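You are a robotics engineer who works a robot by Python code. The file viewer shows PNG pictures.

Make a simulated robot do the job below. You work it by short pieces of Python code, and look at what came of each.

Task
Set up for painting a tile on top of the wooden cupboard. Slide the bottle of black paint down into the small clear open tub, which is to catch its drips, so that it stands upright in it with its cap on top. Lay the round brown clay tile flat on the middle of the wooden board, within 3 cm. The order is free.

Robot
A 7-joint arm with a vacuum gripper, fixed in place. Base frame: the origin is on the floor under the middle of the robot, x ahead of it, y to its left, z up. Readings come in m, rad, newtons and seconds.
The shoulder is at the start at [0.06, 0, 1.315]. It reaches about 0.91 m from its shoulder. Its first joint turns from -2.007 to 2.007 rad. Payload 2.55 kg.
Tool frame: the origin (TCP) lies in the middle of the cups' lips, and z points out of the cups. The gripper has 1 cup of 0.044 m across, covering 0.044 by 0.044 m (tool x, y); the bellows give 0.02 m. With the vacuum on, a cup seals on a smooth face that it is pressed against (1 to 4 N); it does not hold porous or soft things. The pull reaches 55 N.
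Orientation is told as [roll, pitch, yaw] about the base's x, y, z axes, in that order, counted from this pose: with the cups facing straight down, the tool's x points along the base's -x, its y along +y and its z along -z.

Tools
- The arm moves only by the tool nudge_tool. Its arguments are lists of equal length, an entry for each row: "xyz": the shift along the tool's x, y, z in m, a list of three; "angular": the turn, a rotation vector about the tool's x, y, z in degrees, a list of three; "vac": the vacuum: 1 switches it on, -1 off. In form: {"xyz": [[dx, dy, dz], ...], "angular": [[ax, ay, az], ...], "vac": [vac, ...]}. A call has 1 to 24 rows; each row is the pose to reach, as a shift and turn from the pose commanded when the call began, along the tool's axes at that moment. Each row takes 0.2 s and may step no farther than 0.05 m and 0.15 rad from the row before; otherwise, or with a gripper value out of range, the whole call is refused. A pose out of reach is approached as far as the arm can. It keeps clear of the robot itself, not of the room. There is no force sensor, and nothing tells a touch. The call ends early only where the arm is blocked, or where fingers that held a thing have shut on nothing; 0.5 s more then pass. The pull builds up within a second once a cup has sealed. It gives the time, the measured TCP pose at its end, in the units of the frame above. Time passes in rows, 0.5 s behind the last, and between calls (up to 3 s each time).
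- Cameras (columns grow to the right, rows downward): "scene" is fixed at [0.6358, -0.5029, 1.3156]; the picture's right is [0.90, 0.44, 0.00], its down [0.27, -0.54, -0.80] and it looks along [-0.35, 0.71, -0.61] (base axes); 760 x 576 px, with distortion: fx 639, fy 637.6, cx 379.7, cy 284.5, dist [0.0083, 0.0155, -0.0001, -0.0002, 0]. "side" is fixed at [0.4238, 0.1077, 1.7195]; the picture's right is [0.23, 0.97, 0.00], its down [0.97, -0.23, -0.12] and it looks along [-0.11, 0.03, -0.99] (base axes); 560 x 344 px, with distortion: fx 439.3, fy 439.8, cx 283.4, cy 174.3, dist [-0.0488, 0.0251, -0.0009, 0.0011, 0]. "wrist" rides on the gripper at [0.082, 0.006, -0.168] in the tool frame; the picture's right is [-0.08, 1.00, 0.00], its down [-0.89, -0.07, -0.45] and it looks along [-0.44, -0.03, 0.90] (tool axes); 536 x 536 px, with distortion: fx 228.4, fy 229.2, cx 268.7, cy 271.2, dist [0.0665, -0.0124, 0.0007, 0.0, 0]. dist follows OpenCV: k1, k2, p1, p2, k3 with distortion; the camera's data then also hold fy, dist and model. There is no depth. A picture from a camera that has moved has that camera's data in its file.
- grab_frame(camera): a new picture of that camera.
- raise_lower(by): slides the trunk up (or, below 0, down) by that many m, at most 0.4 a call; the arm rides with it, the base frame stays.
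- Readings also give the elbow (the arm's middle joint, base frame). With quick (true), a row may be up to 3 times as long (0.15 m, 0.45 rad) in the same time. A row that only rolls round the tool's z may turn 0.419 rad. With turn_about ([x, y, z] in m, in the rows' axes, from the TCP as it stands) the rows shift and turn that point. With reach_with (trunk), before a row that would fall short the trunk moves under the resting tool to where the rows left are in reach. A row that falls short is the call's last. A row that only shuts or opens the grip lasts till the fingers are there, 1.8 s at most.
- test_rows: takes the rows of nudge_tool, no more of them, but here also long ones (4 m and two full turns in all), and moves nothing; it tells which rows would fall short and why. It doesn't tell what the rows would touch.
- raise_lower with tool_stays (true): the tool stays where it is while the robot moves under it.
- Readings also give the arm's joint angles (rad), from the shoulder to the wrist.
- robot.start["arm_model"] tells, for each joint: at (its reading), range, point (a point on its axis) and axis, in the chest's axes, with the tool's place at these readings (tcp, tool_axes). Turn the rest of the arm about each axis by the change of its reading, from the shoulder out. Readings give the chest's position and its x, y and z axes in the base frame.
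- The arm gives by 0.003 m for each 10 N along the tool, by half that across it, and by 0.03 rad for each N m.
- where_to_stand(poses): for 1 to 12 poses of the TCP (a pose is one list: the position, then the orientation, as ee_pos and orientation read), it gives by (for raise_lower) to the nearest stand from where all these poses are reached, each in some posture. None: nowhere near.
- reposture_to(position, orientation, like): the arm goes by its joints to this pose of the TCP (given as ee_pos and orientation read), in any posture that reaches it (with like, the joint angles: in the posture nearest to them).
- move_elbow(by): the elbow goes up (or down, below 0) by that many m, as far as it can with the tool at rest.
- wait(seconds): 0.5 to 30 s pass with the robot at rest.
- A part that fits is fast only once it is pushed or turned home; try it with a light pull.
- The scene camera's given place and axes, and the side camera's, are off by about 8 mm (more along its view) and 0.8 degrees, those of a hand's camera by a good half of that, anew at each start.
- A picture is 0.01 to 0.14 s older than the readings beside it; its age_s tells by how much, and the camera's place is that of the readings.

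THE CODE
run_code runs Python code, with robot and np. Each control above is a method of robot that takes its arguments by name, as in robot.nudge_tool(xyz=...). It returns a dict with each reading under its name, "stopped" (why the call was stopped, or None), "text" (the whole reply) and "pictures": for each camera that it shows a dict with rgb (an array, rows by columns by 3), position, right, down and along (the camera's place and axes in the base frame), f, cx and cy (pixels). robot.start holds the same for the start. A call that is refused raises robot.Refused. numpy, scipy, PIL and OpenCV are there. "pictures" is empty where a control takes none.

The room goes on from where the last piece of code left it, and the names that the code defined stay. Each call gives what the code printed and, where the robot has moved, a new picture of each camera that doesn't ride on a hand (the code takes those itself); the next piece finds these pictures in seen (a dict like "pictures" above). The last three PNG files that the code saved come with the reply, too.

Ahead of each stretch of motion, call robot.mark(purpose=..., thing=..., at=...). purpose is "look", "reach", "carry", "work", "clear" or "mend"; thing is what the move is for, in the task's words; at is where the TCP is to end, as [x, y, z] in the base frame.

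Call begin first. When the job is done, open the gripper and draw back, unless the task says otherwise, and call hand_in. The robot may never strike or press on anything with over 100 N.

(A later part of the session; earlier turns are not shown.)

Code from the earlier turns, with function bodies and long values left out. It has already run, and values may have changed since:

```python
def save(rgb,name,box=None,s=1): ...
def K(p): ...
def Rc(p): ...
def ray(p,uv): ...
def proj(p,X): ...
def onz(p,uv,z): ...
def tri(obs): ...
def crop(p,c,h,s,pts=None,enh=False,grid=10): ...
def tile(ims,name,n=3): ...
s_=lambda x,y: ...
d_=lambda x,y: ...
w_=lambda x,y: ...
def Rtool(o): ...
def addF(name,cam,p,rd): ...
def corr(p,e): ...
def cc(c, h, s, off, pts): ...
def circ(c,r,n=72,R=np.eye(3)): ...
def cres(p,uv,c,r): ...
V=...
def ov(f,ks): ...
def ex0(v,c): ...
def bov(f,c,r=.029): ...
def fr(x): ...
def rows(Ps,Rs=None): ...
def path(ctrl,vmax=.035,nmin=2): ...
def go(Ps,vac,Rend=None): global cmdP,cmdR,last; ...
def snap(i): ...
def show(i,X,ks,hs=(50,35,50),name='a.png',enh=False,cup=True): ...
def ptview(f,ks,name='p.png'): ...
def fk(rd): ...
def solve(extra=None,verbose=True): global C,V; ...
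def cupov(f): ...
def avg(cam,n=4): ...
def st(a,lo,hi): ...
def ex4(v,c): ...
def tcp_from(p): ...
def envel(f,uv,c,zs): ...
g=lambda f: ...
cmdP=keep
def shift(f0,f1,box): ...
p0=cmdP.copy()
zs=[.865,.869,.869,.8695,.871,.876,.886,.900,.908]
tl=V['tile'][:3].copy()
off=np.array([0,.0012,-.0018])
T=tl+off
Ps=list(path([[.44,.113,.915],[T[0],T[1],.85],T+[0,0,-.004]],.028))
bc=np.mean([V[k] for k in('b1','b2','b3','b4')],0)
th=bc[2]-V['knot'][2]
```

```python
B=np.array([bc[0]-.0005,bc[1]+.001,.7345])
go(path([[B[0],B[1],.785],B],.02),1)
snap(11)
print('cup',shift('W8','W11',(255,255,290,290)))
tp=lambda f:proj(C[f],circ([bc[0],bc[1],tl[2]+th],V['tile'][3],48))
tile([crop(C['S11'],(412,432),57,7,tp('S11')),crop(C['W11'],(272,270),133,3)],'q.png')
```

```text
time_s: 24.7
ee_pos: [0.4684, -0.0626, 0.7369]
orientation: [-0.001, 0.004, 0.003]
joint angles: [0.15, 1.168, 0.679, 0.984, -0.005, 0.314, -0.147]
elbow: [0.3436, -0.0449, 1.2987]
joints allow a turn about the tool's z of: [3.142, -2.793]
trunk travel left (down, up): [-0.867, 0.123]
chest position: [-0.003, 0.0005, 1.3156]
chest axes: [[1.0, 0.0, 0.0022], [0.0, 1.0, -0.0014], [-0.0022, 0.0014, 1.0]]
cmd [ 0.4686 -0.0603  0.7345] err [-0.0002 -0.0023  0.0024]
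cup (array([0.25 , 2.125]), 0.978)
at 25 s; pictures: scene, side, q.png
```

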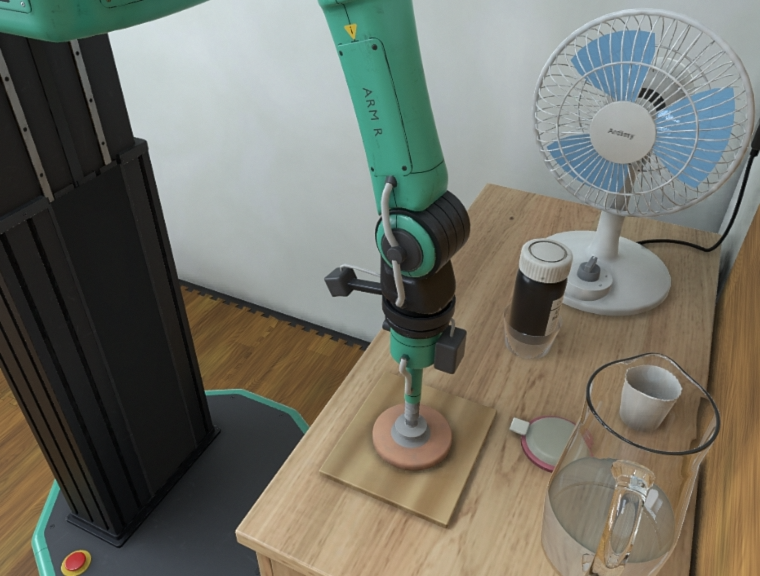

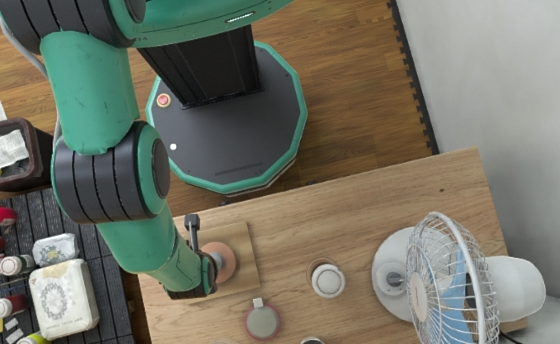

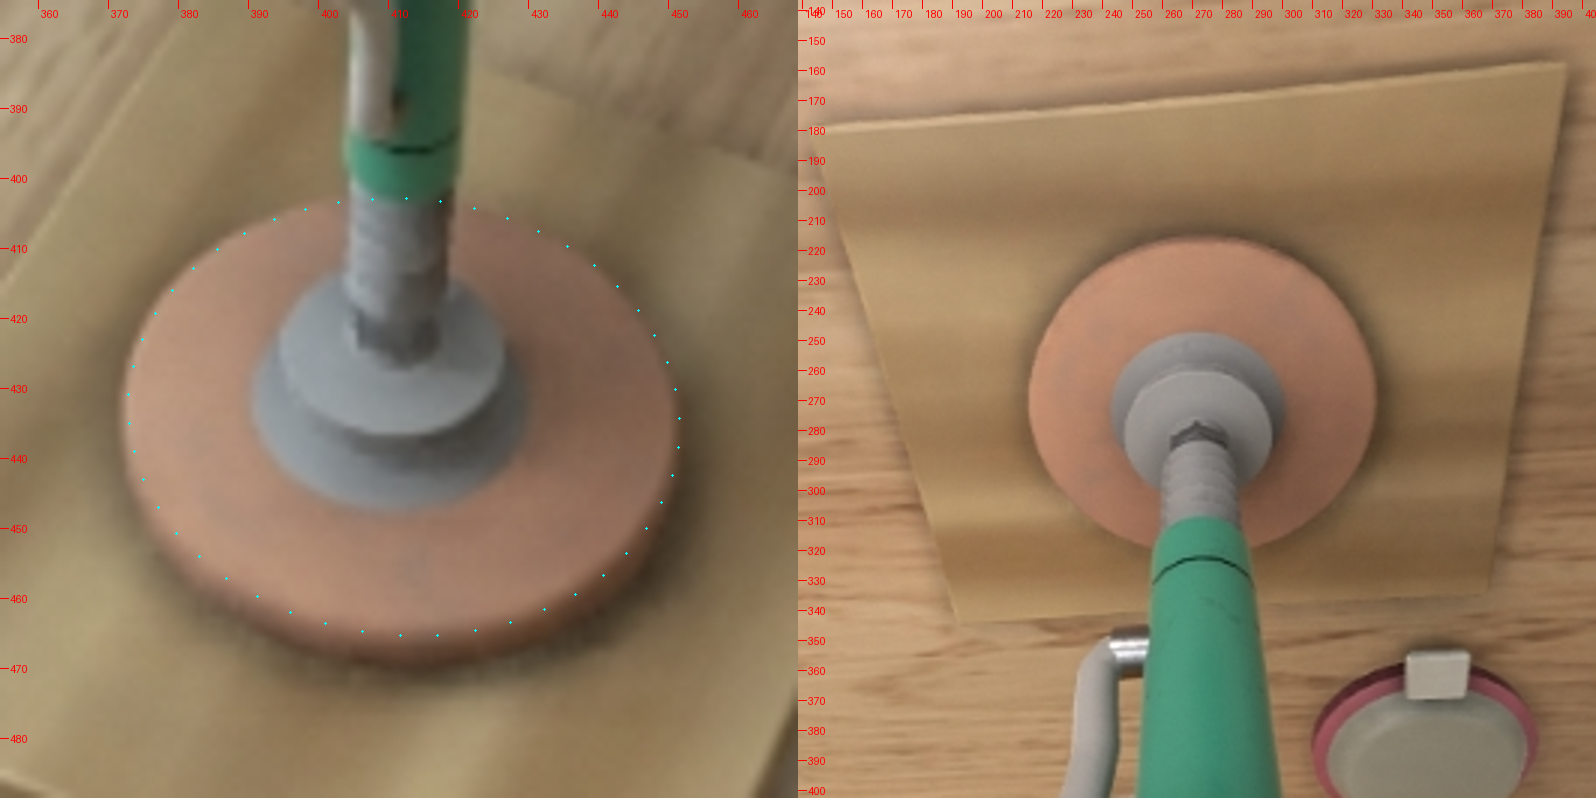

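```python
E=[.42,-.065,.90]
robot.mark(purpose='clear',thing='round brown clay tile',at=E)
go([cmdP.copy()]*3+list(path([cmdP+[0,0,.09],E],.028)),-1)
snap(12)
print('bottle',shift('S8','S12',(522,266,562,312)))
for n,b in dict(fan=(590,100,660,165),cup=(620,365,685,430),compact=(510,415,575,470),jug=(560,460,670,545),board=(425,500,465,530)).items(): print(n,shift('S0','S12',b))
ring=lambda f:np.concatenate([proj(C[f],circ([.5455,.1607,.8735],.0225,36)),proj(C[f],circ([.5455,.1607,.7693],.0378,36))])
tile([crop(C['S12'],(412,442),100,3,tp('S12')),crop(C['S12'],(535,295),75,4,ring('S12')),crop(C['D12'],(325,277),30,10,ring('D12'))],'q.png')
```

```text
time_s: 28.9
ee_pos: [0.4212, -0.0671, 0.9016]
orientation: [-0.003, 0.004, 0.003]
joint angles: [0.185, 0.489, 0.794, 1.541, -0.009, 0.319, -0.176]
elbow: [0.2908, -0.0425, 1.4639]
joints allow a turn about the tool's z of: [3.142, -2.793]
trunk travel left (down, up): [-0.867, 0.123]
chest position: [-0.0, 0.0027, 1.3154]
chest axes: [[1.0, 0.0, -0.0009], [0.0, 1.0, -0.0008], [0.0009, 0.0008, 1.0]]
cmd [ 0.42  -0.065  0.9  ] err [ 0.0012 -0.0021  0.0016]
bottle (array([0., 0.]), 1.0)
fan (array([0., 0.]), 0.981)
cup (array([0., 0.]), 0.994)
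compact (array([0., 0.]), 0.992)
jug (array([0., 0.]), 0.976)
board (array([0., 0.]), 0.998)
at 29 s; pictures: scene, side, q.png
```

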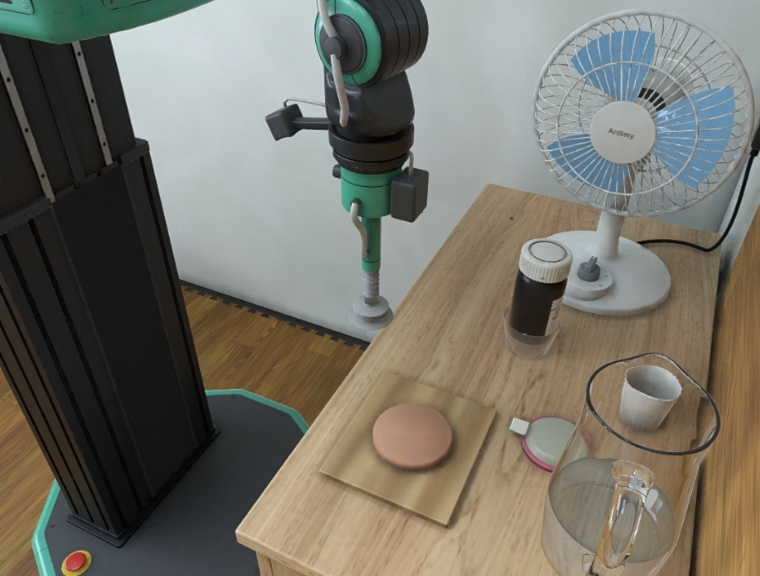

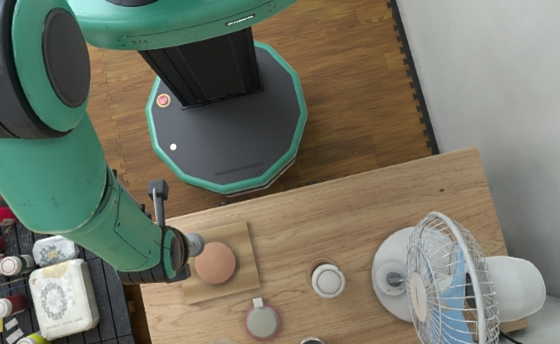

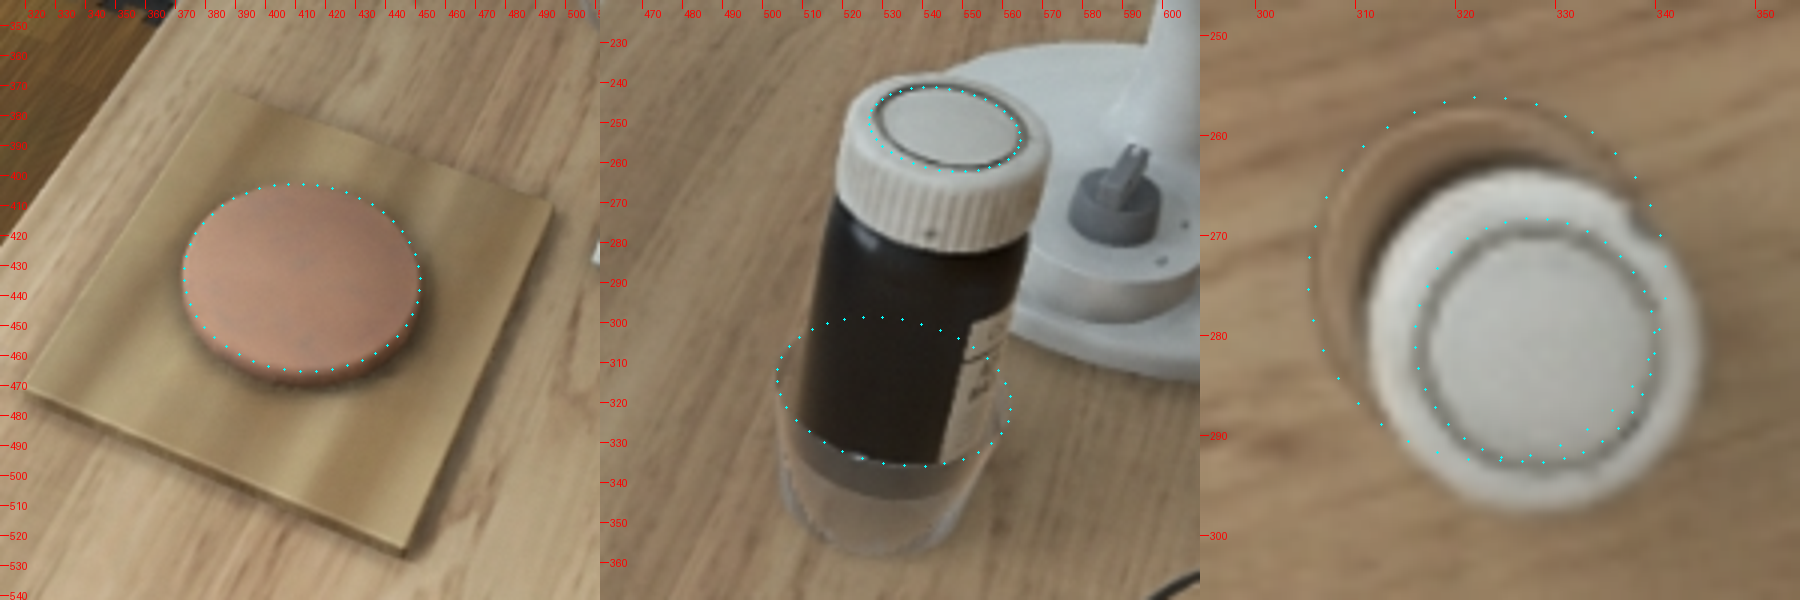

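Request:
hand_in()

```text
Handed in.
```

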